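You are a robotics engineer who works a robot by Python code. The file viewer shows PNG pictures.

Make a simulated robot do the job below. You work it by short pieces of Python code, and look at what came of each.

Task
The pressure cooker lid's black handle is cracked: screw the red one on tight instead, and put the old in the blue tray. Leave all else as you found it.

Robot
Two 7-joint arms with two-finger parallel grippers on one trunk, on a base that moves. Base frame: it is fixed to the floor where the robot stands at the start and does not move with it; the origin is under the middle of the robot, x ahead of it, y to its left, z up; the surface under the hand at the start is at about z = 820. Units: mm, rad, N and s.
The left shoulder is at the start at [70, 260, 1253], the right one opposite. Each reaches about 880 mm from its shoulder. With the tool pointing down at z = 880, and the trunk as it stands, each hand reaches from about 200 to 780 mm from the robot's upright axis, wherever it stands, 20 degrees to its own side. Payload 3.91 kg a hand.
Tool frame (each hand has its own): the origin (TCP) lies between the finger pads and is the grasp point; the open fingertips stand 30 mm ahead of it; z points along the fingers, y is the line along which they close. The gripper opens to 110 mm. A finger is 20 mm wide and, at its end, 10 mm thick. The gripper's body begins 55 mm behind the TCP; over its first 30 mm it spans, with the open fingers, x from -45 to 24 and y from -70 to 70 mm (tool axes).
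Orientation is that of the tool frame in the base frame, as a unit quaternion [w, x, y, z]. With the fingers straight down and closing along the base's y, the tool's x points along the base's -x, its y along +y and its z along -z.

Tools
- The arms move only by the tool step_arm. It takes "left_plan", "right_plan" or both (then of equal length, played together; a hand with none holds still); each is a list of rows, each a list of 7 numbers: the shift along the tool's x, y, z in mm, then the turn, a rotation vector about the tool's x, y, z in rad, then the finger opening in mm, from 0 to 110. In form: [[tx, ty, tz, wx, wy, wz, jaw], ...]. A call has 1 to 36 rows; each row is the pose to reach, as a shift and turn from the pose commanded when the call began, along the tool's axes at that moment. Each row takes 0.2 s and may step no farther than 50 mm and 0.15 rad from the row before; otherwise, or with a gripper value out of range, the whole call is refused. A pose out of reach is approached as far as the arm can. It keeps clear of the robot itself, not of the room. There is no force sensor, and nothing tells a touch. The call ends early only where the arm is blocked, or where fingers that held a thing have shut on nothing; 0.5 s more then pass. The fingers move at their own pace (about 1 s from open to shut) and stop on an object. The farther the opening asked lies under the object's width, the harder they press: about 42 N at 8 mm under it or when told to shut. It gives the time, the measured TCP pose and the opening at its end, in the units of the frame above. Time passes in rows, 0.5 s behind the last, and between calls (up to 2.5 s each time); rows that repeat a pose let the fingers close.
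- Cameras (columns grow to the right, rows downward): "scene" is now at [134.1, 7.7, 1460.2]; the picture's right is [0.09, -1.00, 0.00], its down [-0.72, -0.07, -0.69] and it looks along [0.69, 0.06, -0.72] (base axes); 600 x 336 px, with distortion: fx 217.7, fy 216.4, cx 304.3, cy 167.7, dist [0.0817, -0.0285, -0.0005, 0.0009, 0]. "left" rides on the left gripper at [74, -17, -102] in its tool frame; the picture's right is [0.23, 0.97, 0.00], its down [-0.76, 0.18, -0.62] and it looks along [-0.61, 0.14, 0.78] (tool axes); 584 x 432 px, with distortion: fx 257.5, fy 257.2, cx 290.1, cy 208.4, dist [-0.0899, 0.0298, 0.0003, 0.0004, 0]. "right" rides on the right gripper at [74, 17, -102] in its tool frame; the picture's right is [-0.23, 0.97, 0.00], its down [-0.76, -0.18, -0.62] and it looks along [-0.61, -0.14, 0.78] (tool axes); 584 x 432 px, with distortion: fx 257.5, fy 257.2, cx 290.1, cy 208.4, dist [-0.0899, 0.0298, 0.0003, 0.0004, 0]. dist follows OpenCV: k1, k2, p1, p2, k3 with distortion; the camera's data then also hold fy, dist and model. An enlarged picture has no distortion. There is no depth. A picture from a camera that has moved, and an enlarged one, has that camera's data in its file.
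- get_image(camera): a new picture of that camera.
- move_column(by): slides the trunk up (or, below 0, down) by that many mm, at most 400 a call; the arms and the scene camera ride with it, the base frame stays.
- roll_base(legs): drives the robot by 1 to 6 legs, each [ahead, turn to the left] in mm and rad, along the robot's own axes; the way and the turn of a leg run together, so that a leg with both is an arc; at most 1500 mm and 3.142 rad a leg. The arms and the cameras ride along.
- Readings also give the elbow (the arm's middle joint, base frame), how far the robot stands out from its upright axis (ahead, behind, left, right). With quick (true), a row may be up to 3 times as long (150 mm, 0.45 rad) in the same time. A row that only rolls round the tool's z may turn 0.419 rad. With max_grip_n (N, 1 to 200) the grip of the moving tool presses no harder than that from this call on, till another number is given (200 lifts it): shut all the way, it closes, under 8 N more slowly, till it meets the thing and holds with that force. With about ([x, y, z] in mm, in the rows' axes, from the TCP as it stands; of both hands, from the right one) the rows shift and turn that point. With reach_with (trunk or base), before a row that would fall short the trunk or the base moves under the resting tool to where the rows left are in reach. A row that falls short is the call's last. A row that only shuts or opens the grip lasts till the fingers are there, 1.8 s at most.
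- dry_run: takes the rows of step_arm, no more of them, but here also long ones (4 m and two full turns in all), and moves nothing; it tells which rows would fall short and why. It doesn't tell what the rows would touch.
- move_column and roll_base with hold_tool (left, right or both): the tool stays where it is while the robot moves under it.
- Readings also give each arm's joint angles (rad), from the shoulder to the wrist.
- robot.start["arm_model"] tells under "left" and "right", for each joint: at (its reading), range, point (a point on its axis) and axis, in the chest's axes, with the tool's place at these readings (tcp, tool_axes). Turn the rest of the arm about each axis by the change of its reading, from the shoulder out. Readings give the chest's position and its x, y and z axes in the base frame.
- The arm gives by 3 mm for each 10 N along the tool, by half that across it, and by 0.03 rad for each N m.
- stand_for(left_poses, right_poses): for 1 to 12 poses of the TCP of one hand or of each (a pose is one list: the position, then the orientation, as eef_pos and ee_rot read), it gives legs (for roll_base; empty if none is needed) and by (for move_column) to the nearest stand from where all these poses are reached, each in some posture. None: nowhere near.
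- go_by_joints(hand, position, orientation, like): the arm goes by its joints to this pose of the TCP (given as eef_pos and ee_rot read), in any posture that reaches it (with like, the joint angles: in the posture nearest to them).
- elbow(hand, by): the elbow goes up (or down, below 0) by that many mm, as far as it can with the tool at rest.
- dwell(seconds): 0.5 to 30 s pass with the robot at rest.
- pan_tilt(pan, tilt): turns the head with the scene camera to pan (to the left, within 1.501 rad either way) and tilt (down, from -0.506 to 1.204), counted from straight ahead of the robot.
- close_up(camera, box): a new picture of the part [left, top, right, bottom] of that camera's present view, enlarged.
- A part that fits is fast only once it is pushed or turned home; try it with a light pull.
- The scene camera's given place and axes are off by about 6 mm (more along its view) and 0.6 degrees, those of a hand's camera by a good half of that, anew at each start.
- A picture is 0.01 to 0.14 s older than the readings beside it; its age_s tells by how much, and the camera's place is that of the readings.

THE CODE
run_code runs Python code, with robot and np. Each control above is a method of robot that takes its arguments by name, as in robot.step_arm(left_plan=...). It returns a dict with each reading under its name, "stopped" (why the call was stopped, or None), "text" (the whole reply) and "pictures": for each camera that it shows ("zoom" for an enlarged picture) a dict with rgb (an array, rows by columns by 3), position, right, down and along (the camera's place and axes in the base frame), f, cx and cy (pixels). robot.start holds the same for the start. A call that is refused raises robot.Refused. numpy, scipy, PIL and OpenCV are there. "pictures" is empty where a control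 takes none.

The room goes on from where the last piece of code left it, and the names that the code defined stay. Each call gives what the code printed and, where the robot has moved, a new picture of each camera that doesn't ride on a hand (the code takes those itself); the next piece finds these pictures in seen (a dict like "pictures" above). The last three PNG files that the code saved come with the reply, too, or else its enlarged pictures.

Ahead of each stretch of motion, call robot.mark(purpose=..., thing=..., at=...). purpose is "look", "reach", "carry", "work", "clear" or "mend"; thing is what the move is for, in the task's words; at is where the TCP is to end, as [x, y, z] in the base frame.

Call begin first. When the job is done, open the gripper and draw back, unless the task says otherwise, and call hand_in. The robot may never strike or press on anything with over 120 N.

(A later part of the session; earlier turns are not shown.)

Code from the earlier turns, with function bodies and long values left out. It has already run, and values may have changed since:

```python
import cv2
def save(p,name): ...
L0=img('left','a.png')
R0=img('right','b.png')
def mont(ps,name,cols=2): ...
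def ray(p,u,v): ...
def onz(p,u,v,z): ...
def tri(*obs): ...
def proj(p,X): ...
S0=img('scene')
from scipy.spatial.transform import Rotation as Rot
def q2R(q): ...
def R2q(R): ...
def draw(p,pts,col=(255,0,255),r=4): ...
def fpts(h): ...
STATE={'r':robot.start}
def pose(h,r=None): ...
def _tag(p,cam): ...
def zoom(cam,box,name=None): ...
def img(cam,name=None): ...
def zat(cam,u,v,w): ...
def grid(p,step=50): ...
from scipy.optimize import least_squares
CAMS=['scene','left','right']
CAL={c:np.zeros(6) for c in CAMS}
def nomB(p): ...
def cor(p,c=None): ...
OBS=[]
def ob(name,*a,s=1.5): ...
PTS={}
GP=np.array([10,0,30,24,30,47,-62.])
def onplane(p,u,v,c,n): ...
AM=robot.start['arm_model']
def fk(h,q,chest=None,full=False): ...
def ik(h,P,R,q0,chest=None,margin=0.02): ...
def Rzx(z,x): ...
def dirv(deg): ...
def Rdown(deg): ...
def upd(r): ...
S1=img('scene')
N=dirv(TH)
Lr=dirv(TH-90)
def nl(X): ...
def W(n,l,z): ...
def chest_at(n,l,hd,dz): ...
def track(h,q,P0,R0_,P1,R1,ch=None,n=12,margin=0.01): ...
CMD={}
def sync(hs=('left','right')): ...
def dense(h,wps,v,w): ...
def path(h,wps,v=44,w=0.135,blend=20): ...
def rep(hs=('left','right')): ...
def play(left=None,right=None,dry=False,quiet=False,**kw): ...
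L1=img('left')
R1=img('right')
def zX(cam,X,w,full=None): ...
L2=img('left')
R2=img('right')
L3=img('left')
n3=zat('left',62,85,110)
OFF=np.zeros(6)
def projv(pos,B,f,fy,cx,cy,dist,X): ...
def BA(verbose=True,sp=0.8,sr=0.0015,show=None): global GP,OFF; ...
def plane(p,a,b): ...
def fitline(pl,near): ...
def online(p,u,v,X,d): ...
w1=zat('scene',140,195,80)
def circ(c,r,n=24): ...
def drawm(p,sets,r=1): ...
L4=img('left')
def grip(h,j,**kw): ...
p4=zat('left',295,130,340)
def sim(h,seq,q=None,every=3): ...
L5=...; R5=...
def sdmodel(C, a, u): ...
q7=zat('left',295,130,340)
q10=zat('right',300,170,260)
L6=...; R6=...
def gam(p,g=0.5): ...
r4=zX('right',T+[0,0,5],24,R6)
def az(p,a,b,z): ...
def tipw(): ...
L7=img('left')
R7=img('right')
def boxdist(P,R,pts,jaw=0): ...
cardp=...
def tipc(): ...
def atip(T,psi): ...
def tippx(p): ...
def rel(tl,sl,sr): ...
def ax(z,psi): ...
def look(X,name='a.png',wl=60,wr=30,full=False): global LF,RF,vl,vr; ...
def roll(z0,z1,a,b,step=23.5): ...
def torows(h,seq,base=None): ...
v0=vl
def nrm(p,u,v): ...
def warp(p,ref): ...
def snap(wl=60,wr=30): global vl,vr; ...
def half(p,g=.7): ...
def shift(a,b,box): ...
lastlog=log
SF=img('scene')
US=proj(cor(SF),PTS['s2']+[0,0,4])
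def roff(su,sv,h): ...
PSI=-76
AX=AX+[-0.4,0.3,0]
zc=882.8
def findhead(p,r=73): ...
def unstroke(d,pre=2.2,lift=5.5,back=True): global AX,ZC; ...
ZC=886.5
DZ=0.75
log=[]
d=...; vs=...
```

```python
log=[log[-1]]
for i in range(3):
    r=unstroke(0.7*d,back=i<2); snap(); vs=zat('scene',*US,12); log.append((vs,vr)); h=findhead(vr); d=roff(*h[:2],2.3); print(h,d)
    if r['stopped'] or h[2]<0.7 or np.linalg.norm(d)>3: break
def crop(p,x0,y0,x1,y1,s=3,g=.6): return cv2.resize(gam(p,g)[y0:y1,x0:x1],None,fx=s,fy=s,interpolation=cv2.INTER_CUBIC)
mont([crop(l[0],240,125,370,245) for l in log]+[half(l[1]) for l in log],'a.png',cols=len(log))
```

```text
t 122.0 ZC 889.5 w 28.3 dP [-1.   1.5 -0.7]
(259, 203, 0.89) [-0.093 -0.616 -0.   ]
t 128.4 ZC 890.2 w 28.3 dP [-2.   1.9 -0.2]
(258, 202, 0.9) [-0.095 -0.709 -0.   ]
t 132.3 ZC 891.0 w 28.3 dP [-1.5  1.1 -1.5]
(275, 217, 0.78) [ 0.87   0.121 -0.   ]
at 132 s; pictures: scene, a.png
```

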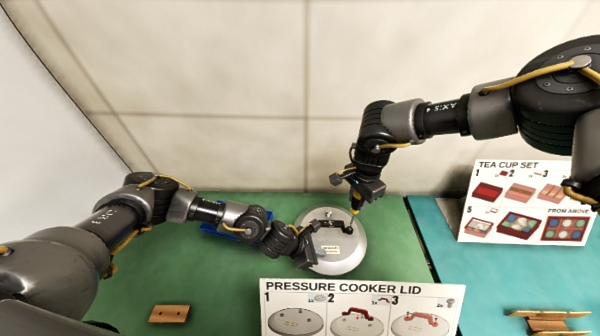

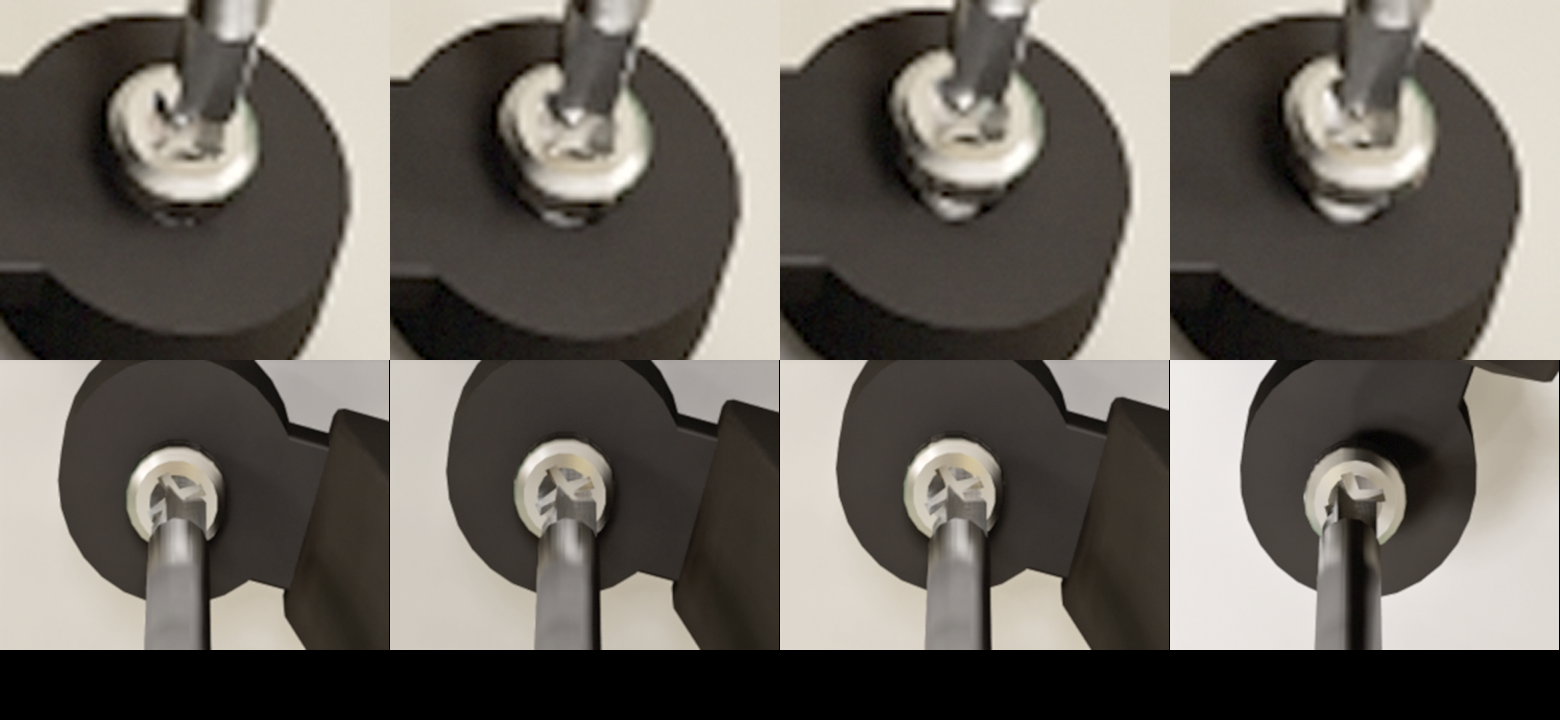

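```python
AX2=AX.copy(); S2R=pose('right')[0].copy()
P,R,_=CMD['right']; PARK=W(615,570,1135)
pr=path('right',[(P+[0,0,45],None),(PARK,None)],v=36,blend=14)
YL=-66.0; RLd=Rdown(YL)
P,R,_=CMD['left']; HV=np.array([*PTS['s1'][:2],940.])
pl=[tuple(CMD['left'])]*3+path('left',[(P+[0,0,35],None,0),(HV+[0,0,22]-12*Lr-15*N,RLd,24),(HV,RLd,24)],v=25,blend=14)
for (a,Ra,j),(b,_,_) in zip(pl,pr+[pr[-1]]*20): print(nl(a).round(),nl(b).round(),boxdist(a,Ra,[b+[0,0,z] for z in range(-170,200,10)],j),boxdist(a,Ra,[W(642,l,z) for l,z in((228,895),(235,915),(243,926),(280,926),(315,926),(210,891))],j))
play(pl,pr,dry=True)
```

```text
[555. 239. 892.] [ 643.  350. 1080.] [116. 142. 106. 172.] [ 72.  49.  82. 121.]
[555. 239. 892.] [ 642.  357. 1106.] [131. 148. 112. 178.] [ 72.  49.  82. 121.]
[555. 239. 892.] [ 638.  386. 1116.] [156. 175. 138. 205.] [ 72.  49.  82. 121.]
[555. 239. 902.] [ 634.  421. 1120.] [182. 209. 171. 238.] [ 71.  54.  89. 127.]
[556. 238. 921.] [ 630.  453. 1123.] [206. 238. 200. 267.] [ 68.  68. 103. 141.]
[564. 234. 932.] [ 625.  488. 1127.] [241. 269. 226. 293.] [ 58.  76. 109. 147.]
[577. 226. 938.] [ 621.  524. 1130.] [282. 300. 250. 315.] [ 43.  80. 110. 150.]
[590. 218. 944.] [ 617.  557. 1134.] [322. 330. 273. 336.] [ 28.  84. 112. 154.]
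[602. 211. 950.] [ 615.  570. 1135.] [344. 342. 280. 340.] [ 20.  87. 114. 157.]
[614. 205. 956.] [ 615.  570. 1135.] [353. 342. 276. 331.] [ 22.  90. 115. 160.]
[627. 200. 957.] [ 615.  570. 1135.] [360. 341. 272. 322.] [ 27.  88. 112. 157.]
[638. 206. 946.] [ 615.  570. 1135.] [354. 334. 264. 314.] [ 19.  75. 100. 144.]
[642. 209. 940.] [ 615.  570. 1135.] [351. 331. 261. 311.] [ 16.  69.  94. 139.]
13 rows: every row is in reach
at 132 s; pictures: scene
```

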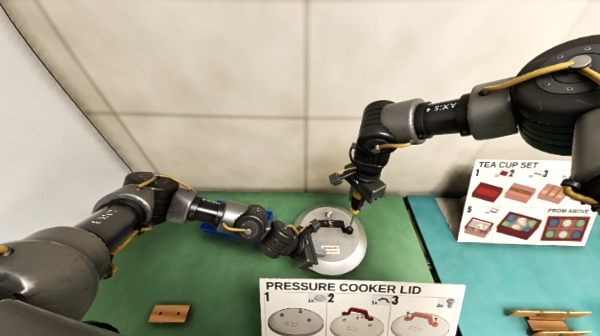

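```python
robot.mark(purpose='reach',thing='left screw',at=[672,64,916])
play(pl,pr)
def fing(h='left',z=30):
    P,R=pose(h); w=STATE['r'][h+'_width']/2+GP[1]
    return [P+R@[x*GP[0],y*w,GP[2]] for x in(-1,1) for y in(-1,1)]
def lookL(X,name='a.png',w=110,ws=30,extra=()):
    global LF,SF,vl,vs
    LF=img('left');SF=img('scene'); vl=zat('left',283,150,w); vs=zX('scene',X,ws,SF)
    P,R=pose('left'); axis=[P+R[:,2]*z for z in range(30,80,10)]
    mont([drawm(dict(vl,rgb=gam(vl,.7)),[fing(),axis,list(extra)]),drawm(dict(vs,rgb=gam(vs,.7)),[fing(),axis,list(extra)])],name)
lookL(PTS['s1']+[0,0,10],extra=circ(PTS['s1']-[0,0,4.5],13))
```

```text
left t 135.4 [672.3  63.6 937.2] dP [ 0.5 -0.6 -2.8] dR [-0.001  0.003 -0.003] w 23.1 q [ 1.4   0.18 -1.91  1.43 -1.18 -0.12 -1.66] elb [ 611.   -3. 1296.]
right t 135.4 [ 788.4 -276.5 1135.4] dP [-2.9  1.   0.4] dR [-0.003 -0.003  0.005] w 28.3 q [ 2.01  0.43 -2.31  1.65 -1.    0.35 -2.77] elb [ 418.  669. 1506.]
at 135 s; pictures: scene, a.png
```

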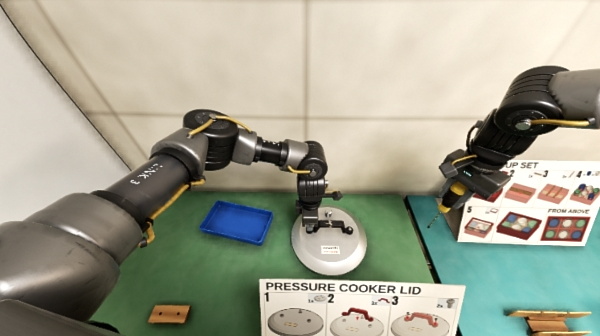

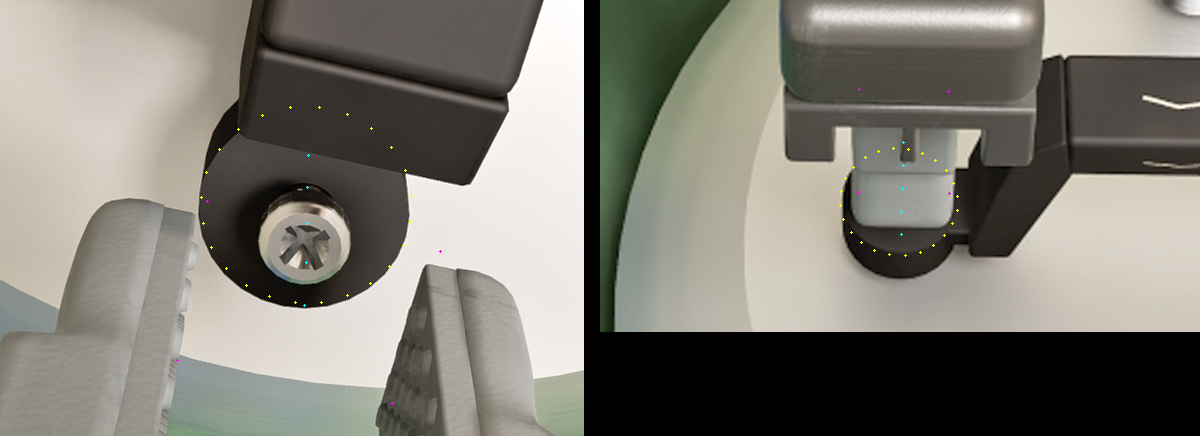

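```python
print([proj(cor(vl),X).round() for X in fing()])
Hd=onz(cor(vl),304,249,891.3); P,R=pose('left'); print(Hd,R.T@(Hd-P))
def lmove(target_read,R=None,j=None,v=12,blend=10,**kw):
    P,_=pose('left'); return play(path('left',[(CMD['left'][0]+np.array(target_read)-P,R,j)],v=v,blend=blend),**kw)
lmove([Hd[0],Hd[1],915.3],j=19)
lookL(PTS['s1']+[0,0,5],extra=circ(PTS['s1']-[0,0,4.5],13),w=90)
```

```text
[array([177., 360.]), array([392., 403.]), array([207., 201.]), array([440., 251.])]
[671.568  64.817 891.3  ] [-1.383  0.051 45.901]
left t 136.5 [672.5  64.7 918.8] dP [ 1.4 -0.7  0.7] dR [-0.002  0.004 -0.003] w 19.8 q [ 1.36  0.18 -1.93  1.39 -1.15 -0.13 -1.68] elb [ 609.   -2. 1284.]
at 137 s; pictures: scene, a.png
```

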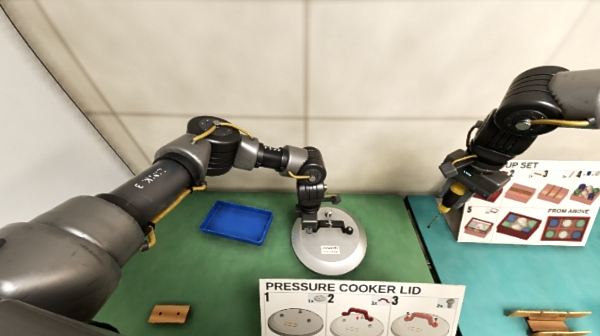

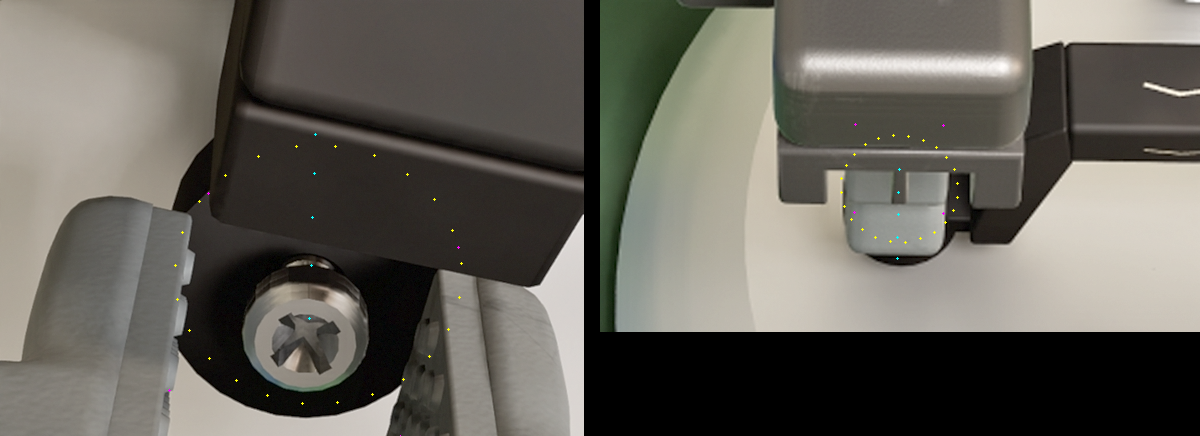

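```python
for p in(L0,L1,L2,L3,L4,L5,L6,L7,v0,LF):
    P,R=p['tools']['left']; print(p['t'],(R.T@(p['position']-P)).round(1),(Rot.from_matrix(R.T@nomB(p)).as_rotvec()).round(4))
for p in(R0,R1,R2,R5,R6,R7,RF,vr):
    P,R=p['tools']['right']; print(p['t'],(R.T@(p['position']-P)).round(1),(Rot.from_matrix(R.T@nomB(p)).as_rotvec()).round(4))
```

```text
0.0 [  75.2  -16.5 -101. ] [-0.566 -0.452  1.287]
8.3 [  74.9  -18.1 -103. ] [-0.569 -0.453  1.286]
14.0 [  73.2  -17.8 -100.7] [-0.568 -0.449  1.287]
17.9 [  74.8  -17.8 -102.7] [-0.568 -0.45   1.288]
19.5 [  74.2  -15.3 -103.2] [-0.565 -0.451  1.287]
26.4 [  72.4  -18.3 -102.3] [-0.568 -0.451  1.287]
31.5 [  74.7  -17.  -101.2] [-0.57  -0.45   1.289]
35.6 [  74.9  -16.4 -101.1] [-0.567 -0.455  1.288]
41.1 [  73.2  -16.8 -102.5] [-0.572 -0.449  1.291]
136.5 [  72.2  -17.5 -101.5] [-0.565 -0.451  1.287]
0.0 [  72.3   17.9 -102.1] [-0.48  -0.603  1.725]
8.3 [  73.5   18.6 -101.5] [-0.477 -0.602  1.726]
14.0 [  75.7   17.1 -100.5] [-0.481 -0.602  1.723]
26.4 [  74.4   17.9 -101.3] [-0.48  -0.603  1.721]
31.5 [  74.2   18.4 -102.4] [-0.476 -0.606  1.722]
35.6 [  73.9   16.  -102.7] [-0.478 -0.601  1.726]
46.6 [  73.3   17.6 -101.4] [-0.479 -0.604  1.725]
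132.3 [  74.1   18.8 -101.7] [-0.477 -0.606  1.727]
at 137 s; pictures: none, as the robot has not moved
```

```python
MOUNT={'left':(np.array([74,-17.2,-102.]),Rot.from_rotvec([-0.5678,-0.4512,1.2877]).as_matrix()),'right':(np.array([74,17.2,-102.]),Rot.from_rotvec([-0.4785,-0.6034,1.7244]).as_matrix())}
def fuse(p):
    h=p['cam']
    if h=='scene' or p.get('fused'): return p
    t,M=MOUNT[h]; Rc=nomB(p)@M.T; Pc=p['position']-Rc@t; P,R=p['tools'][h]
    U,_,Vt=np.linalg.svd(R+Rc); R=U@Vt; P=(P+Pc)/2
    p['tools']=dict(p['tools']); p['tools'][h]=(P,R); p['position']=P+R@t; B=R@M; p['right'],p['down'],p['along']=B.T; p['_B']=B; p['fused']=True; return p
def _tag(p,cam):
    p['cam']=cam; p['tools']={h:pose(h) for h in('left','right')}; p['t']=STATE['r']['time']; return fuse(p)
def intool(p):
    t,M=MOUNT[p['cam']]; q=dict(p); q['position']=t; q['right'],q['down'],q['along']=M.T; q['_B']=M; return cor(q)
for o in OBS: fuse(o[0])
for p in(vl,LF,r4,n3,p4,q7,q10): fuse(p)
import inspect
ob(('F','left',1,-1,19.8),(vl,192,213),s=3)
src='''
def BA(verbose=True,sp=0.6,sr=0.0015,show=None):
    global GP,OFF
    names=sorted({o[3] for o in OBS if isinstance(o[3],str)})
    keys=sorted({(o[0]['cam'],o[0]['t']) for o in OBS})
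    X0=[PTS[n] if n in PTS else tri(*[(cor(o[0]),o[1],o[2]) for o in OBS if o[3]==n])[0] for n in names]
    x0=np.concatenate([CAL[c] for c in CAMS]+[GP,OFF]+X0+[np.zeros(6*len(keys))]); n0=31+3*len(names)
    ps=[o[0] for o in OBS]; pos=np.array([p['position'] for p in ps],float); B=np.array([nomB(p) for p in ps])
    I=[np.array([p.get(k,p['f']) for p in ps],float) for k in('f','fy','cx','cy')]; D=np.array([p['dist'] if p.get('dist') is not None else np.zeros(5) for p in ps],float)
    uv=np.array([o[1:3] for o in OBS],float); sg=np.array([o[4] for o in OBS],float)[:,None]
    ci=np.array([CAMS.index(p['cam']) for p in ps]); ki=np.array([keys.index((p['cam'],p['t'])) for p in ps])
    si=[i for i,o in enumerate(OBS) if isinstance(o[3],str)]; sn=[names.index(OBS[i][3]) for i in si]; old=[i for i in si if ps[i]['t']<10]; ti=[i for i in range(len(OBS)) if i not in si]
    use=np.array([0. if (not isinstance(o[3],str) and o[3][1]==o[0]['cam']) else 1. for o in OBS])[:,None]
    ks=np.array([1.6 if k[0]=='scene' else 1 for k in keys])[:,None]
    def res(x,det=False):
        g=x[18:25]; X=np.zeros((len(OBS),3)); X[si]=x[31:n0].reshape(-1,3)[sn]
        c0=np.array([500,100,850.]); X[old]=Rot.from_rotvec(x[28:31]).apply(X[old]-c0)+c0+x[25:28]
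        for i in ti:
            n=OBS[i][3]; P,R=ps[i]['tools'][n[1]]
            X[i]=P+R@(np.array([n[2]*g[0],n[3]*((n[4] if len(n)>4 else 110)/2+g[1]),g[2]]) if n[0]=='F' else np.array([g[3],n[3]*g[4+n[2]],g[6]]))
        c=x[:18].reshape(3,6)[ci]+x[n0:].reshape(-1,6)[ki]*use
        r=(projv(pos+np.einsum('nij,nj->ni',B,c[:,:3]),B@Rot.from_rotvec(c[:,3:]).as_matrix(),*I,D,X)-uv)/sg
        if det: return r
        return np.concatenate([r.ravel(),x[:18]/[6,6,10,.01,.01,.01,3.5,3.5,6,.006,.006,.006,3.5,3.5,6,.006,.006,.006],(g[:3]-[10,0,30])/[.5,.5,.5],x[25:31]/[6,6,1,.001,.001,.01],(x[n0:].reshape(-1,6)/[sp,sp,sp,sr,sr,sr]/ks).ravel()])
    s=least_squares(res,x0,x_scale='jac',loss='soft_l1',f_scale=2,max_nfev=25); x=s.x
    for i,c in enumerate(CAMS): CAL[c]=x[6*i:6*i+6].copy()
    GP=x[18:25].copy(); OFF=x[25:31].copy()
    for i,n in enumerate(names): PTS[n]=x[31+3*i:34+3*i].copy()
    if verbose:
        for c in CAMS: print(c,CAL[c][:3].round(1),np.degrees(CAL[c][3:]).round(2))
        print('grip',GP.round(1),'off',OFF,'cost',round(s.cost,1),len(OBS))
        print({n:PTS[n].round(1).tolist() for n in (show or names)})
        for o,e in zip(OBS,res(x,True)):
            if np.abs(e).max()>2.5: print('  big',o[3],o[0]['cam'],o[0]['t'],e.round(1))
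'''
exec(src); BA(show=['s1','s2','h1','h2','lab1','redR','crack'])
c=intool(vl)
# foot top: left edge, bottom edge, right; head top centre
for zt_ in(31,33,35,37):
    pts=np.array([onz(c,u,v,zt_) for u,v in((178,345),(200,375),(230,398),(265,412),(305,417),(345,412),(385,394))]); 
    s=least_squares(lambda x:np.linalg.norm(pts[:,:2]-x,axis=1)-13,[0,0]); print(zt_,'foot',s.x,np.abs(s.fun).max().round(2),'head',onz(c,301,343,zt_-9.5),'head dia',np.linalg.norm(onz(c,241,328,zt_-7.5)-onz(c,369,332,zt_-7.5)).round(2))
print(vl['tools']['left'][0])
```

```text
scene [ 5.6 -4.3  2. ] [ 0.47 -0.19  0.06]
left [ 4.1 -0.5  4.9] [-0.15  0.03 -0.21]
right [ 1.3 -2.2 -1.3] [-0.05 -0.03 -0.14]
grip [  9.8   0.9  29.7  23.5  25.3  46.  -64.4] off [-0.305 -0.077 -0.201  0.     0.    -0.   ] cost 30.1 134
{'s1': [671.7, 64.0, 886.2], 's2': [728.8, -63.9, 886.1], 'h1': [283.7, 352.1, 832.0], 'h2': [303.7, 306.3, 832.0], 'lab1': [640.7, 6.1, 865.0], 'redR': [256.2, 143.2, 832.1], 'crack': [700.8, 1.5, 926.5]}
  big crack left 0.0 [-0.6  2.8]
31 foot [4.341 0.239] 0.25 head [ 4.467 -0.033 21.5  ] head dia 10.7
33 foot [3.052 0.429] 0.2 head [ 3.33   0.178 23.5  ] head dia 10.88
35 foot [1.763 0.619] 0.16 head [ 2.193  0.388 25.5  ] head dia 11.05
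37 foot [0.473 0.81 ] 0.11 head [ 1.056  0.599 27.5  ] head dia 11.23
[672.391  65.582 918.509]
at 137 s; pictures: none, as the robot has not moved
```

```python
def tmove(h,d,j=None):
    P,R,j0=CMD[h]; return (P+R@np.array(d,float),R,j0 if j is None else j)
a=tmove('left',[0.8,0.5,3.0])
play([a,a,(a[0],a[1],0)],max_grip_n=14)
g1_=zat('left',283,150,90)
robot.mark(purpose='carry',thing='left screw',at=[304,306,866])
play([tmove('left',[0,0,-1.5]),tmove('left',[0,0,-4])])
g2_=zat('left',283,150,90); mont([grid(gam(g1_,.6)),grid(gam(g2_,.6))],'a.png'); print(g1_['tools']['left'][0],g2_['tools']['left'][0])
```

```text
left t 138.2 [671.9  64.3 914.9] dP [ 1.  -0.2 -0.2] dR [ 0.     0.    -0.003] w 10.0 q [ 1.35  0.17 -1.93  1.38 -1.14 -0.14 -1.69] elb [ 610.   -3. 1282.]
left t 139.1 [670.8  65.8 917.6] dP [-0.1  1.3 -1.5] dR [ 0.001 -0.003 -0.003] w 9.9 q [ 1.36  0.18 -1.92  1.4  -1.15 -0.14 -1.68] elb [ 610.   -2. 1282.]
[672.547  64.702 914.555] [670.932  65.018 917.997]
at 139 s; pictures: scene, a.png
```

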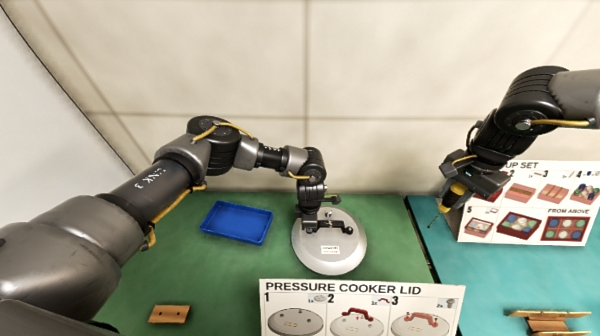

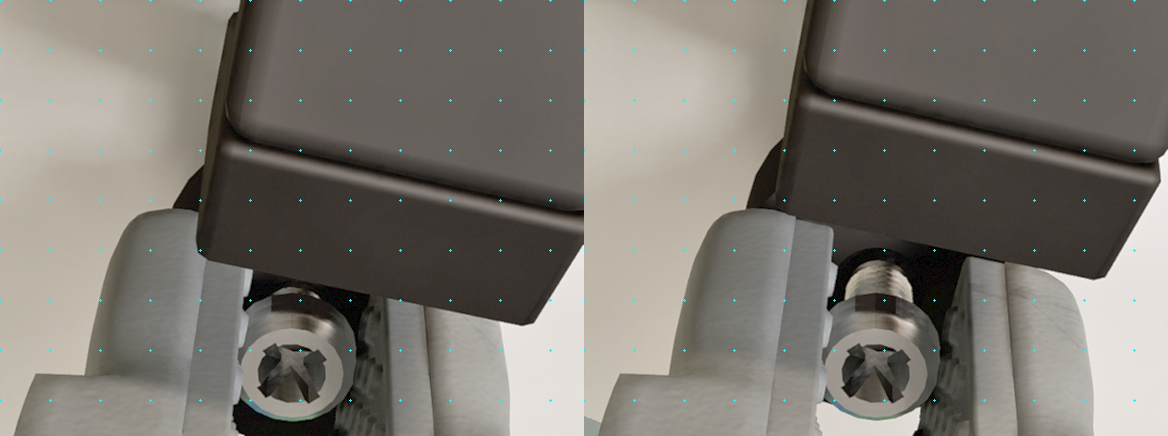

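```python
S1PICK=(a[0].copy(),a[1].copy(),g1_['tools']['left'][0].copy())
P,R,_=CMD['left']; OFFL=np.array([0.2,0,-1.2])
HB=np.array([*PTS['h2'][:2],888.])-OFFL
pl=[(P+[0,0,4],R,0),(P+[0,0,12],R,0)]; c0_=CMD['left']; CMD['left']=list(pl[-1])
pl+=path('left',[(P+[0,0,45],None),(W(500,-40,945),None),(HB+[0,0,25],None),(HB,None)],v=40,blend=14); CMD['left']=c0_
sim('left',pl); 
t=robot.dry_run(left_plan=torows('left',pl))['text']; print(t)
if 'every row' in t:
    play(pl); lookL(PTS['h2']+[0,0,10],extra=circ(PTS['h2'],3.5,12),w=90)
```

```text
0 [641. 208. 923.] [ 1.37  0.18 -1.92  1.4  -1.16 -0.14 -1.67] 0.0 elb [ 610.   -2. 1286.] wr [ 641.  208. 1113.]
3 [634. 196. 961.] [ 1.42  0.24 -1.86  1.55 -1.24 -0.14 -1.6 ] 0.0 elb [ 616.  -23. 1307.] wr [ 634.  196. 1151.]
6 [580. 102. 956.] [ 1.36  0.49 -1.83  1.92 -1.29 -0.3  -1.5 ] 0.0 elb [ 607. -120. 1291.] wr [ 580.  101. 1146.]
9 [524.   1. 948.] [ 1.26  0.77 -1.83  2.19 -1.3  -0.45 -1.51] 0.0 elb [ 568. -220. 1276.] wr [ 523.    1. 1138.]
12 [460. -88. 933.] [ 1.05  1.06 -1.76  2.34 -1.25 -0.62 -1.71] 0.0 elb [ 490. -315. 1263.] wr [ 460.  -88. 1123.]
15 [ 401. -159.  899.] [ 0.77  1.32 -1.75  2.3  -0.86 -0.74 -2.19] 0.0 elb [ 404. -379. 1280.] wr [ 401. -159. 1089.]
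16 [ 400. -160.  889.] [ 0.73  1.31 -1.74  2.27 -0.82 -0.74 -2.23] 0.0 elb [ 403. -378. 1274.] wr [ 400. -160. 1079.]
every row is in reach
left t 142.9 [304.4 306.  885.8] dP [ 0.9 -0.3 -3.4] dR [ 0.003 -0.002 -0.003] w 9.9 q [ 0.98  1.28 -2.07  2.26 -0.69 -0.75 -2.24] elb [ 426. -368. 1284.]
at 143 s; pictures: scene, a.png
```

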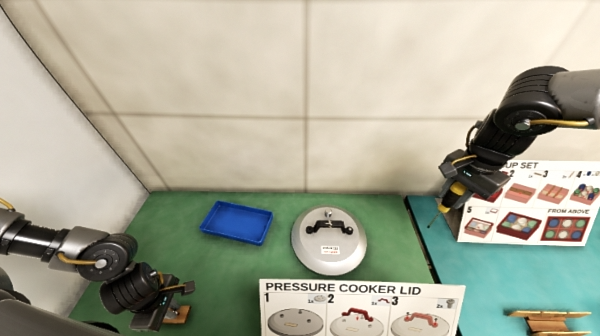

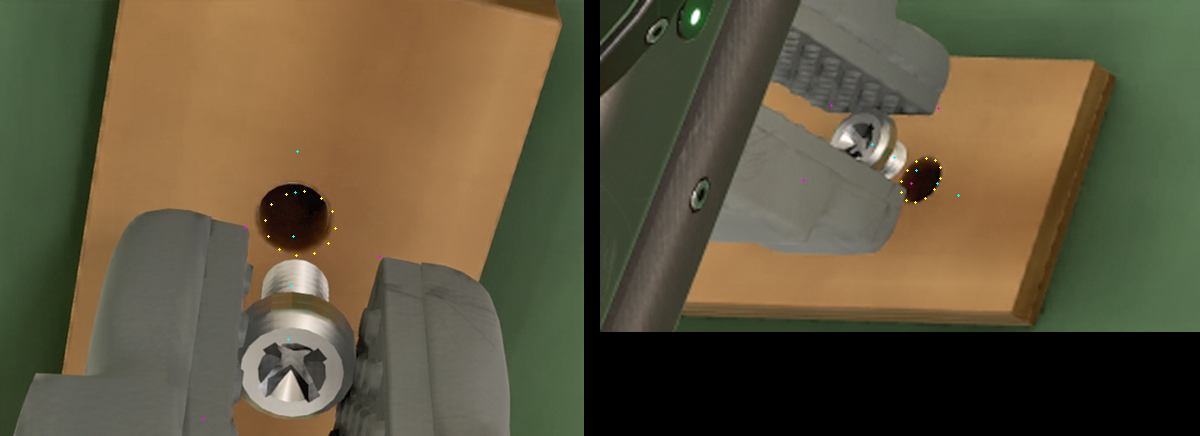

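```python
c=intool(vl); Pf=vl['tools']['left'][0]; print(Pf,onz(c,294,217,Pf[2]-832),onz(c,291,371,24.3),onz(c,295,287,40.5))
ob('h2',(vl,294,217),(vs,322,179),s=2)
dz=Pf[2]-865.3
play([tmove('left',[0,-0.3,dz*k]) for k in(0.15,0.4,0.62,0.8,0.93,1)])
lookL(PTS['h2']+[0,0,5],w=90); print(vl['tools']['left'][0])
```

```text
[304.116 305.83  885.491] [ 0.081 -0.428 53.491] [ 0.005  0.02  24.3  ] [-0.623  0.13  40.5  ]
left t 144.4 [304.6 305.5 868.4] dP [ 0.8 -0.9 -0.6] dR [ 0.002 -0.001 -0.   ] w 9.9 q [ 0.97  1.24 -2.12  2.21 -0.62 -0.74 -2.28] elb [ 430. -361. 1276.]
[304.96  306.001 868.349]
at 144 s; pictures: scene, a.png
```

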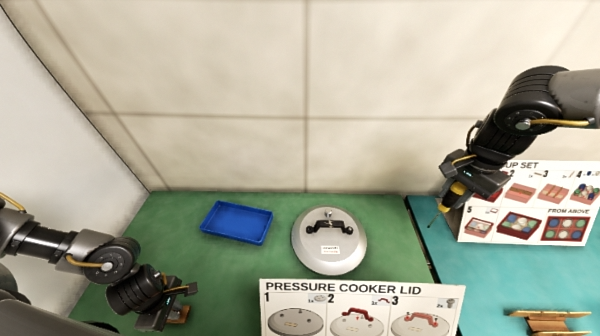

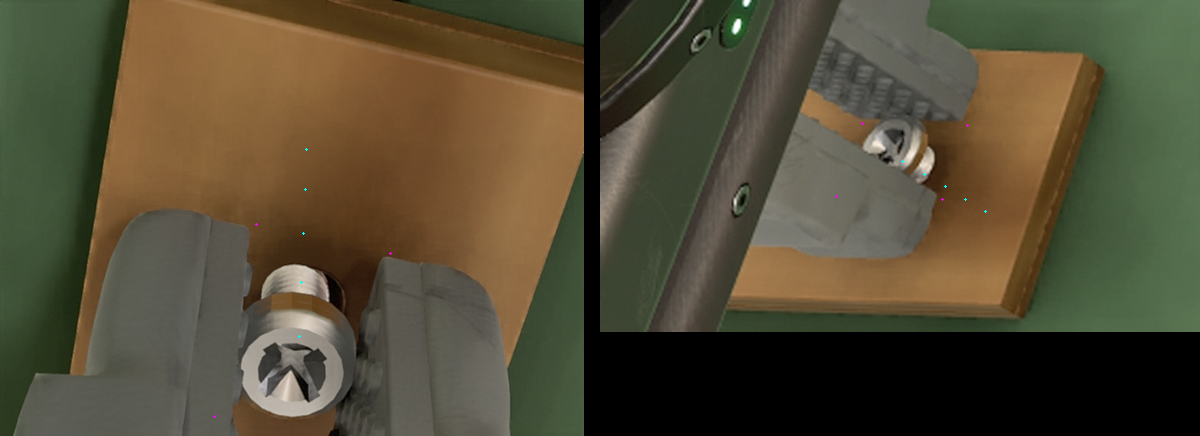

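```python
a=tmove('left',[0,0.5,3.6]); play([tmove('left',[0,0.4,2]),a]); g1_=zat('left',283,150,90)
H2PUT=(a[0].copy(),a[1].copy(),g1_['tools']['left'][0].copy())
robot.mark(purpose='clear',thing='left screw',at=[304,306,900])
grip('left',20); g2_=zat('left',283,150,90); g3_=zX('scene',PTS['h2']+[0,0,5],30)
mont([grid(gam(g1_,.6)),grid(gam(g2_,.6)),g3_],'a.png',cols=3); print(H2PUT)
```

```text
left t 145.1 [305.2 306.5 864.4] dP [ 1.9  0.3 -1. ] dR [ 0.002 -0.001 -0.   ] w 9.9 q [ 0.96  1.24 -2.12  2.2  -0.6  -0.74 -2.29] elb [ 433. -362. 1276.]
left t 145.7 [305.4 306.6 864.2] dP [ 2.1  0.4 -1.2] dR [ 0.  0. -0.] w 19.9 q [ 0.96  1.24 -2.12  2.2  -0.6  -0.74 -2.29] elb [ 433. -362. 1276.]
(array([303.334, 306.172, 865.409]), array([[ 0.407, -0.914,  0.   ],
       [-0.914, -0.407,  0.   ],
       [ 0.   ,  0.   , -1.   ]]), array([304.732, 306.446, 864.254]))
at 146 s; pictures: scene, a.png
```

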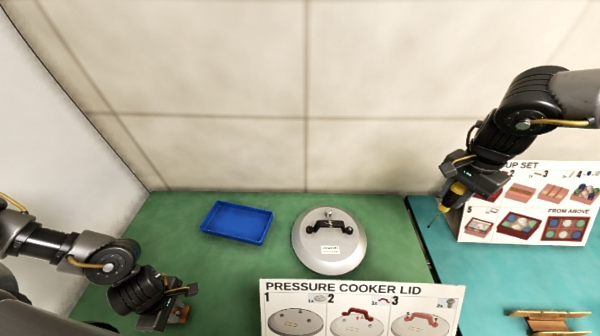

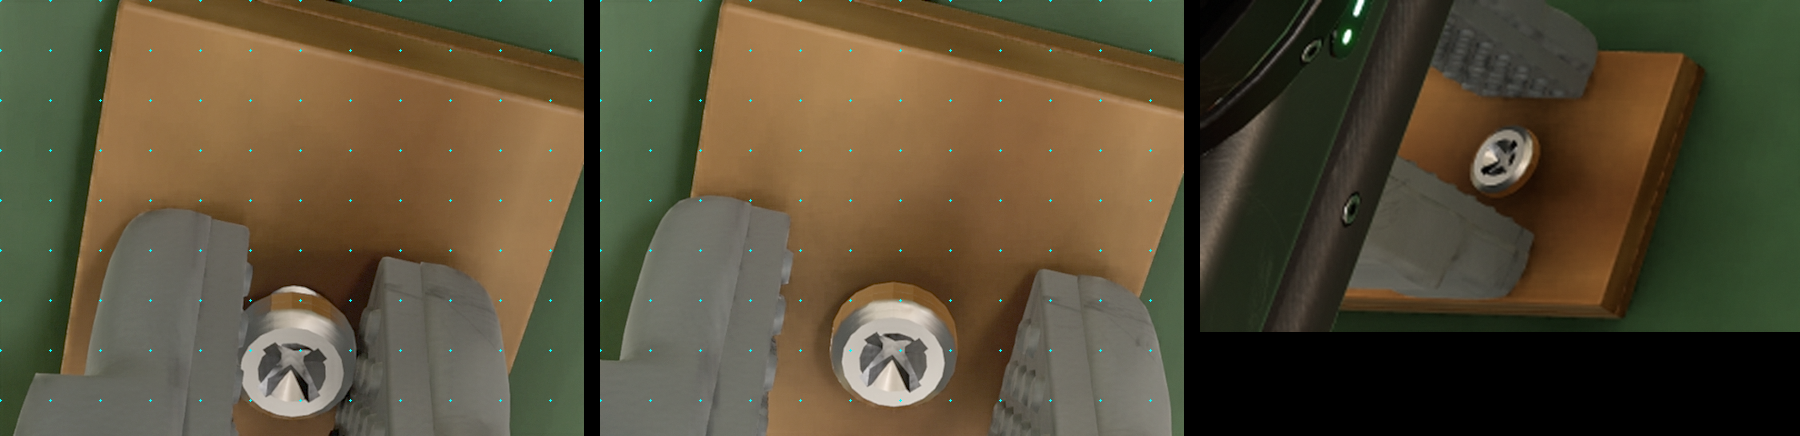

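```python
P,R,_=CMD['left']; HV=np.array([*PTS['s2'][:2],931.])
pl=path('left',[(P+[0,0,45],None,22),(W(520,-10,960),None),(W(635,235,985),None),(HV+[0,0,54]+6*Lr,None),(HV,None)],v=40,blend=14)
hp=[W(642,l,z) for l,z in((228,895),(235,915),(243,926),(260,926),(280,926),(300,926),(317,926),(324,918),(330,895),(349,891))]
print(np.min([boxdist(P,R,hp,j) for P,R,j in pl],0),np.min([boxdist(P,R,cardp,j) for P,R,j in pl],0)); sim('left',pl,every=6)
t=robot.dry_run(left_plan=torows('left',pl))['text']; print(t)
if 'every row' in t:
    robot.mark(purpose='reach',thing='right screw',at=[729,-64,915])
    play(pl); lookL(PTS['s2']+[0,0,10],extra=circ(PTS['s2']-[0,0,4.5],13),w=90); print(vl['tools']['left'][0])
```

```text
[ 10.  60. 115. 130.] [134.  70.  87.  81.]
0 [ 400. -160.  879.] [ 0.99  1.27 -2.1   2.24 -0.66 -0.74 -2.25] 0.0 elb [ 428. -367. 1282.] wr [ 400. -160. 1069.]
6 [521.  -6. 960.] [ 1.41  0.76 -2.02  2.24 -1.18 -0.43 -1.48] 0.0 elb [ 579. -216. 1312.] wr [ 521.   -6. 1150.]
12 [622. 206. 982.] [ 1.55  0.19 -2.01  1.64 -1.13 -0.05 -1.46] 0.0 elb [ 621.   -5. 1351.] wr [ 621.  206. 1172.]
18 [643. 349. 931.] [ 1.42 -0.26 -2.12  0.9  -1.07  0.19 -1.65] 0.0 elb [ 559.  152. 1301.] wr [ 643.  349. 1121.]
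every row is in reach
left t 150.0 [729.8 -64.4 930.3] dP [ 1.  -0.5 -0.7] dR [ 0.001  0.002 -0.003] w 23.0 q [ 1.36 -0.25 -1.99  0.83 -1.16  0.09 -1.76] elb [ 556.  148. 1285.]
[729.669 -64.702 929.395]
at 150 s; pictures: scene, a.png
```

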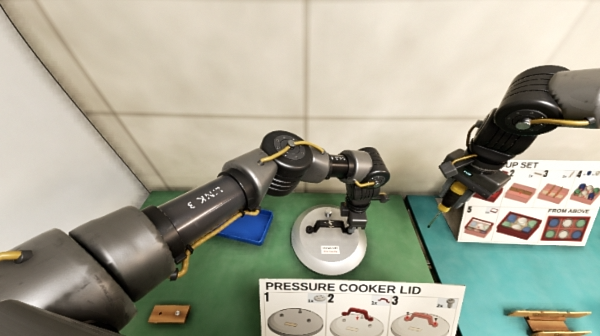

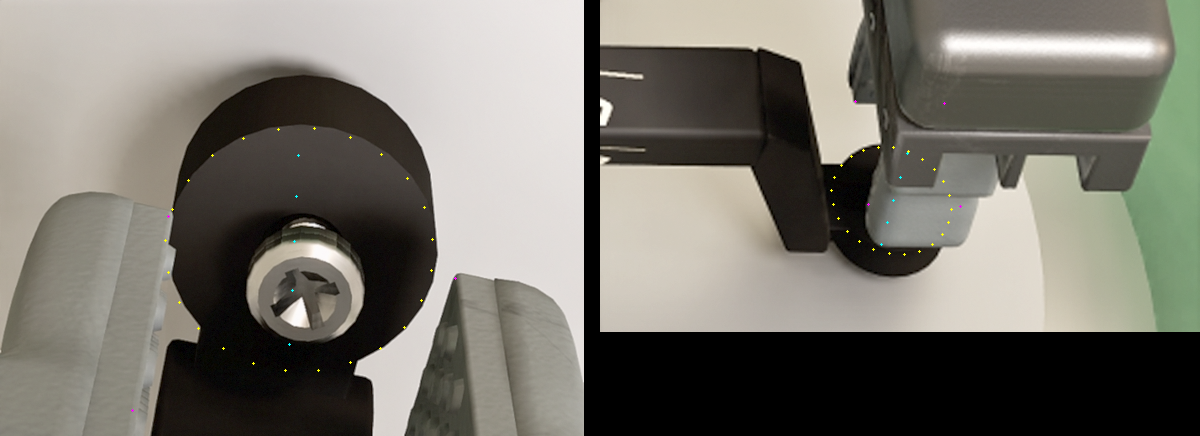

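```python
c=intool(vl); Pf=vl['tools']['left'][0]; hd=onz(c,305,298,Pf[2]-891); print(hd)
play([tmove('left',[hd[0]*min(1,2*k),hd[1]*min(1,2*k),15*k],19) for k in(0.2,0.55,0.85,1)])
lookL(PTS['s2']+[0,0,5],extra=circ(PTS['s2']-[0,0,4.5],13),w=90); print(vl['tools']['left'][0])
```

```text
[-0.408  1.08  38.395]
left t 151.2 [728.8 -63.9 914.9] dP [ 1.2  0.  -1.1] dR [ 0.002 -0.001 -0.003] w 19.0 q [ 1.34 -0.27 -2.01  0.79 -1.14  0.09 -1.78] elb [ 549.  156. 1276.]
[729.062 -63.527 913.711]
at 151 s; pictures: scene, a.png
```

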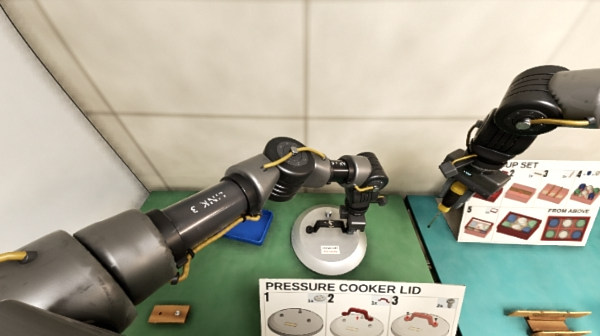

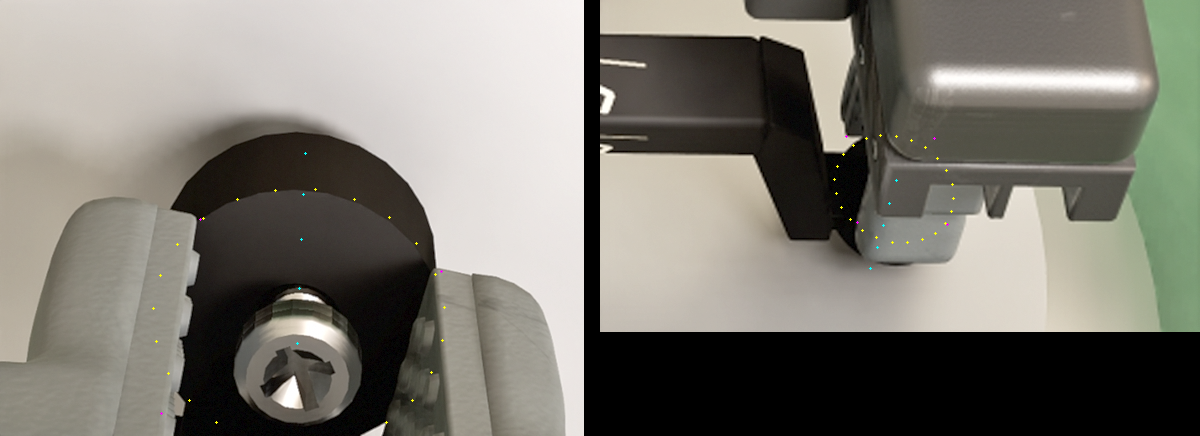

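```python
grip('left',0); g1_=zat('left',283,150,90); S2PICK=(CMD['left'][0].copy(),CMD['left'][1].copy(),g1_['tools']['left'][0].copy())
robot.mark(purpose='carry',thing='right screw',at=[284,352,865])
play([tmove('left',[0,0,-1.5]),tmove('left',[0,0,-4])])
g2_=zat('left',283,150,90); mont([grid(gam(g1_,.6)),grid(gam(g2_,.6))],'a.png'); print(g1_['tools']['left'][0],g2_['tools']['left'][0]); REF_S2=g1_
# wall and elbow
q=np.array([0.98,1.28,-2.07,2.26,-0.69,-0.75,-2.24])
for z in(905,886,865):
    q2,e=ik('left',np.array([*PTS['h1'][:2],z]),RLd,q); print(z,q2.round(2),nl(fk('left',q2,None,True)[2][3]))
def edge_pts(p,rows,x0,x1):
    g=cv2.GaussianBlur(cv2.cvtColor(p['rgb'],cv2.COLOR_RGB2GRAY).astype(float),(3,3),0); return [(x0(v)+int(np.argmin(g[v,x0(v):x1(v)])),v) for v in rows]
pa=edge_pts(w1,(10,70,140),lambda v:int(225+0.81*v),lambda v:int(262+0.81*v)); print(pa)
azs=[]
for p,pts in((w1,pa),(S1,[(112.5,0),(151,53)]),(S0,[(98,190),(60,160)])):
    for u,v in pts:
        o,d=ray(cor(p),u,v); print(p['t'],nl(o),round((d@Lr)/(d@N),4),nl(o+d*(850-o@N)/(d@N))[1],nl(o+d*(880-o@N)/(d@N))[1])
```

```text
left t 152.4 [728.6 -63.9 915.4] dP [ 1.   0.  -0.6] dR [ 0.003  0.001 -0.003] w 9.9 q [ 1.34 -0.27 -2.01  0.79 -1.14  0.09 -1.78] elb [ 551.  156. 1276.]
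left t 153.2 [728.  -63.  917.6] dP [ 0.4  0.9 -2.4] dR [ 0.001  0.002 -0.003] w 9.8 q [ 1.34 -0.26 -2.    0.82 -1.15  0.08 -1.77] elb [ 555.  152. 1277.]
[728.853 -63.557 914.227] [728.238 -63.313 917.628]
905 [ 1.03  1.46 -2.08  2.25 -0.67 -0.63 -2.42] [ 375.7 -399.7 1324. ]
886 [ 1.    1.42 -2.11  2.2  -0.58 -0.63 -2.45] [ 385.1 -394.5 1313.7]
865 [ 0.89  1.38 -2.05  2.14 -0.52 -0.62 -2.49] [ 390.3 -389.5 1299.1]
[(253, 10), (300, 70), (356, 140)]
17.9 [ 256.   205.2 1581.2] -1.1778 -494.4 -529.7
17.9 [ 256.   205.2 1581.2] -1.1785 -494.8 -530.2
17.9 [ 256.   205.2 1581.2] -1.1782 -494.7 -530.0
1.3 [ 108.3   29.5 1431.8] -0.7029 -491.8 -512.9
1.3 [ 108.3   29.5 1431.8] -0.7116 -498.2 -519.6
0.0 [ 128.5   53.1 1461.7] -0.7645 -498.5 -521.4
0.0 [ 128.5   53.1 1461.7] -0.779 -508.9 -532.2
at 153 s; pictures: scene, a.png
```

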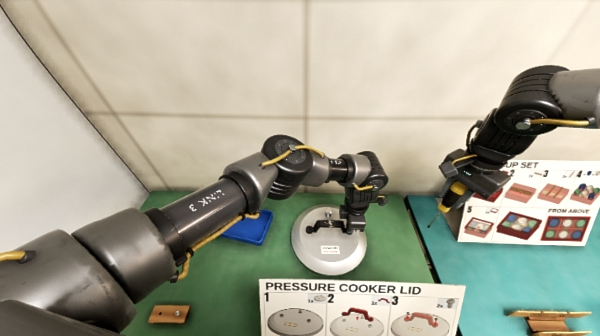

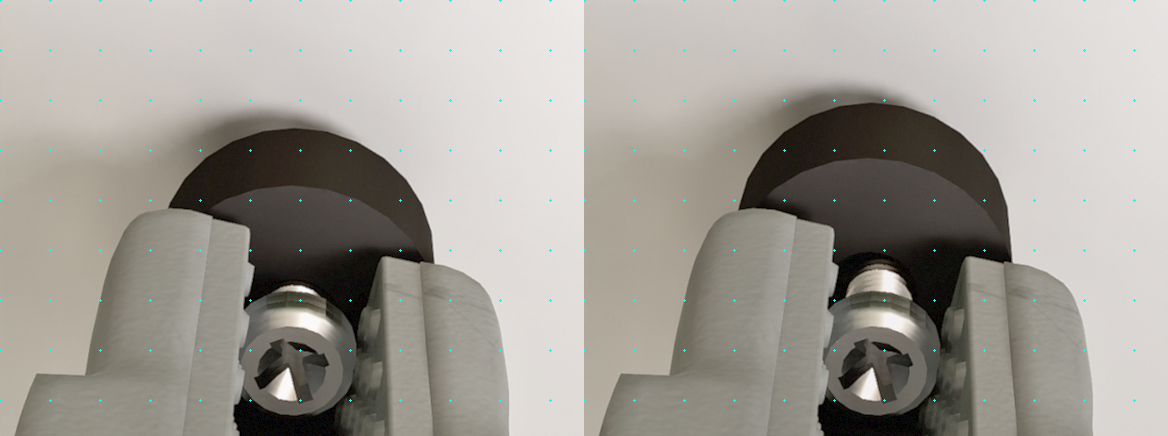

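```python
def after(h,pre,wps,**kw):
    c=CMD[h]; CMD[h]=list(pre[-1]); out=list(pre)+path(h,wps,**kw); CMD[h]=c; return out
def ok(pl=None,pr=None):
    kw={}; n=max(len(pl or []),len(pr or []))
    for h,s in(('left',pl),('right',pr)):
        if s:
            s=list(s)+[s[-1]]*(n-len(s)); rows=torows(h,s); kw[h+'_plan']=[rows[i] for i in sorted(set(np.linspace(0,n-1,min(n,36)).round().astype(int)))]
    t=robot.dry_run(**kw)['text']; print(n,t); return 'every row is in reach' in t
def ik_el(h,P,R,q0,ez):
    rg=np.array(AM[h]['range'])
    def f(q):
        p,r,pts,_=fk(h,q,None,True); return np.concatenate([p-P,300*cv2.Rodrigues(r@R.T)[0].ravel(),[pts[3][2]-ez]])
    s=least_squares(f,q0,bounds=(rg[:,0],rg[:,1])); return s.x.round(2),nl(fk(h,s.x,None,True)[2][3]),round(np.linalg.norm(s.fun),1)
for ez in(1314,1334,1354,1374): print(ik_el('left',np.array([*PTS['h1'][:2],886]),RLd,q2,ez))
P,R,_=CMD['left']; HB=W(400,-178,890)
pl=after('left',[(P+[0,0,4],R,0),(P+[0,0,12],R,0)],[(P+[0,0,72]+4*Lr,None),(W(630,225,992),None),(W(500,-40,945),None),(HB+[0,0,18],None),(HB,None)],v=40,blend=14)
print(np.min([boxdist(P-[0,0,12],R,hp[:-1],j) for P,R,j in pl[2:]],0))
if ok(pl): r=play(pl); print(r['stands out'])
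```

```text
(array([ 1.01,  1.42, -2.12,  2.2 , -0.58, -0.63, -2.45]), array([ 385.7, -394.3, 1314. ]), np.float64(0.0))
(array([ 1.38,  1.38, -2.57,  2.2 , -0.48, -0.61, -2.44]), array([ 407. , -386.9, 1328.6]), np.float64(6.6))
(array([ 1.41,  1.41, -2.57,  2.21, -0.51, -0.59, -2.46]), array([ 395.4, -392.9, 1333.9]), np.float64(23.4))
(array([ 1.45,  1.45, -2.57,  2.22, -0.54, -0.57, -2.47]), array([ 385.3, -397.5, 1337.7]), np.float64(40.9))
[ 13.  63. 117. 133.]
21 every row is in reach
left t 157.9 [296.5 323.8 890. ] dP [0.7 1.1 0. ] dR [ 0.001  0.002 -0.003] w 9.8 q [ 1.02  1.34 -2.12  2.25 -0.65 -0.7  -2.32] elb [ 413. -382. 1301.]
[624.0, 284.0, 697.0, 478.0]
at 158 s; pictures: scene
```

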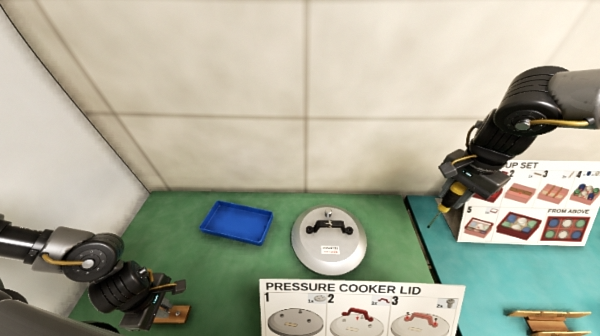

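```python
lmove([*PTS['h1'][:2],882],v=14)
lookL(PTS['h1']+[0,0,10],extra=circ(PTS['h1'],3.6,12),w=90); print(vl['tools']['left'][0])
```

```text
left t 159.1 [282.4 351.5 880.5] dP [-0.6  0.5 -1.5] dR [ 0.001  0.002 -0.003] w 9.8 q [ 0.98  1.41 -2.12  2.18 -0.56 -0.63 -2.46] elb [ 389. -392. 1313.]
[282.755 351.09  880.669]
at 159 s; pictures: scene, a.png
```

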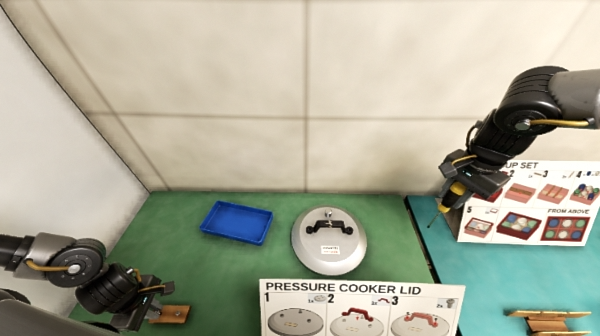

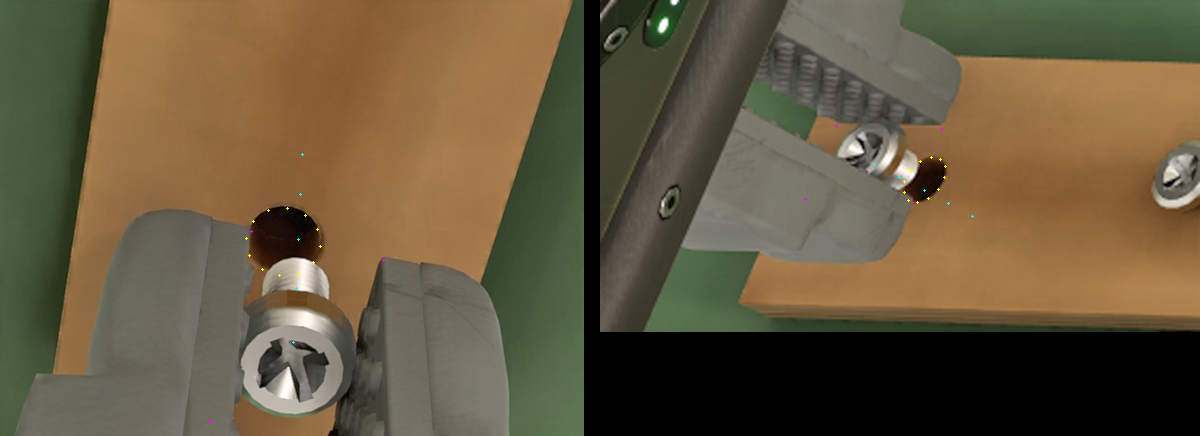

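```python
c=intool(vl); Pf=vl['tools']['left'][0]; hd=onz(c,285,241,Pf[2]-832)-onz(c,296,285,40.5); print(hd)
dz=Pf[2]-864.3
play([tmove('left',[hd[0]*min(1,5*k),hd[1]*min(1,5*k),dz*k]) for k in(0.12,0.3,0.55,0.8,0.95,1)])
lookL(PTS['h1']+[0,0,5],w=90); print(vl['tools']['left'][0])
```

```text
[ 0.111 -1.305  8.169]
left t 160.5 [284.  350.7 864.2] dP [-0.3 -0.7 -1.4] dR [ 0.004  0.002 -0.003] w 9.8 q [ 0.94  1.37 -2.12  2.13 -0.5  -0.63 -2.48] elb [ 395. -389. 1301.]
[283.794 351.242 863.833]
at 161 s; pictures: scene, a.png
```

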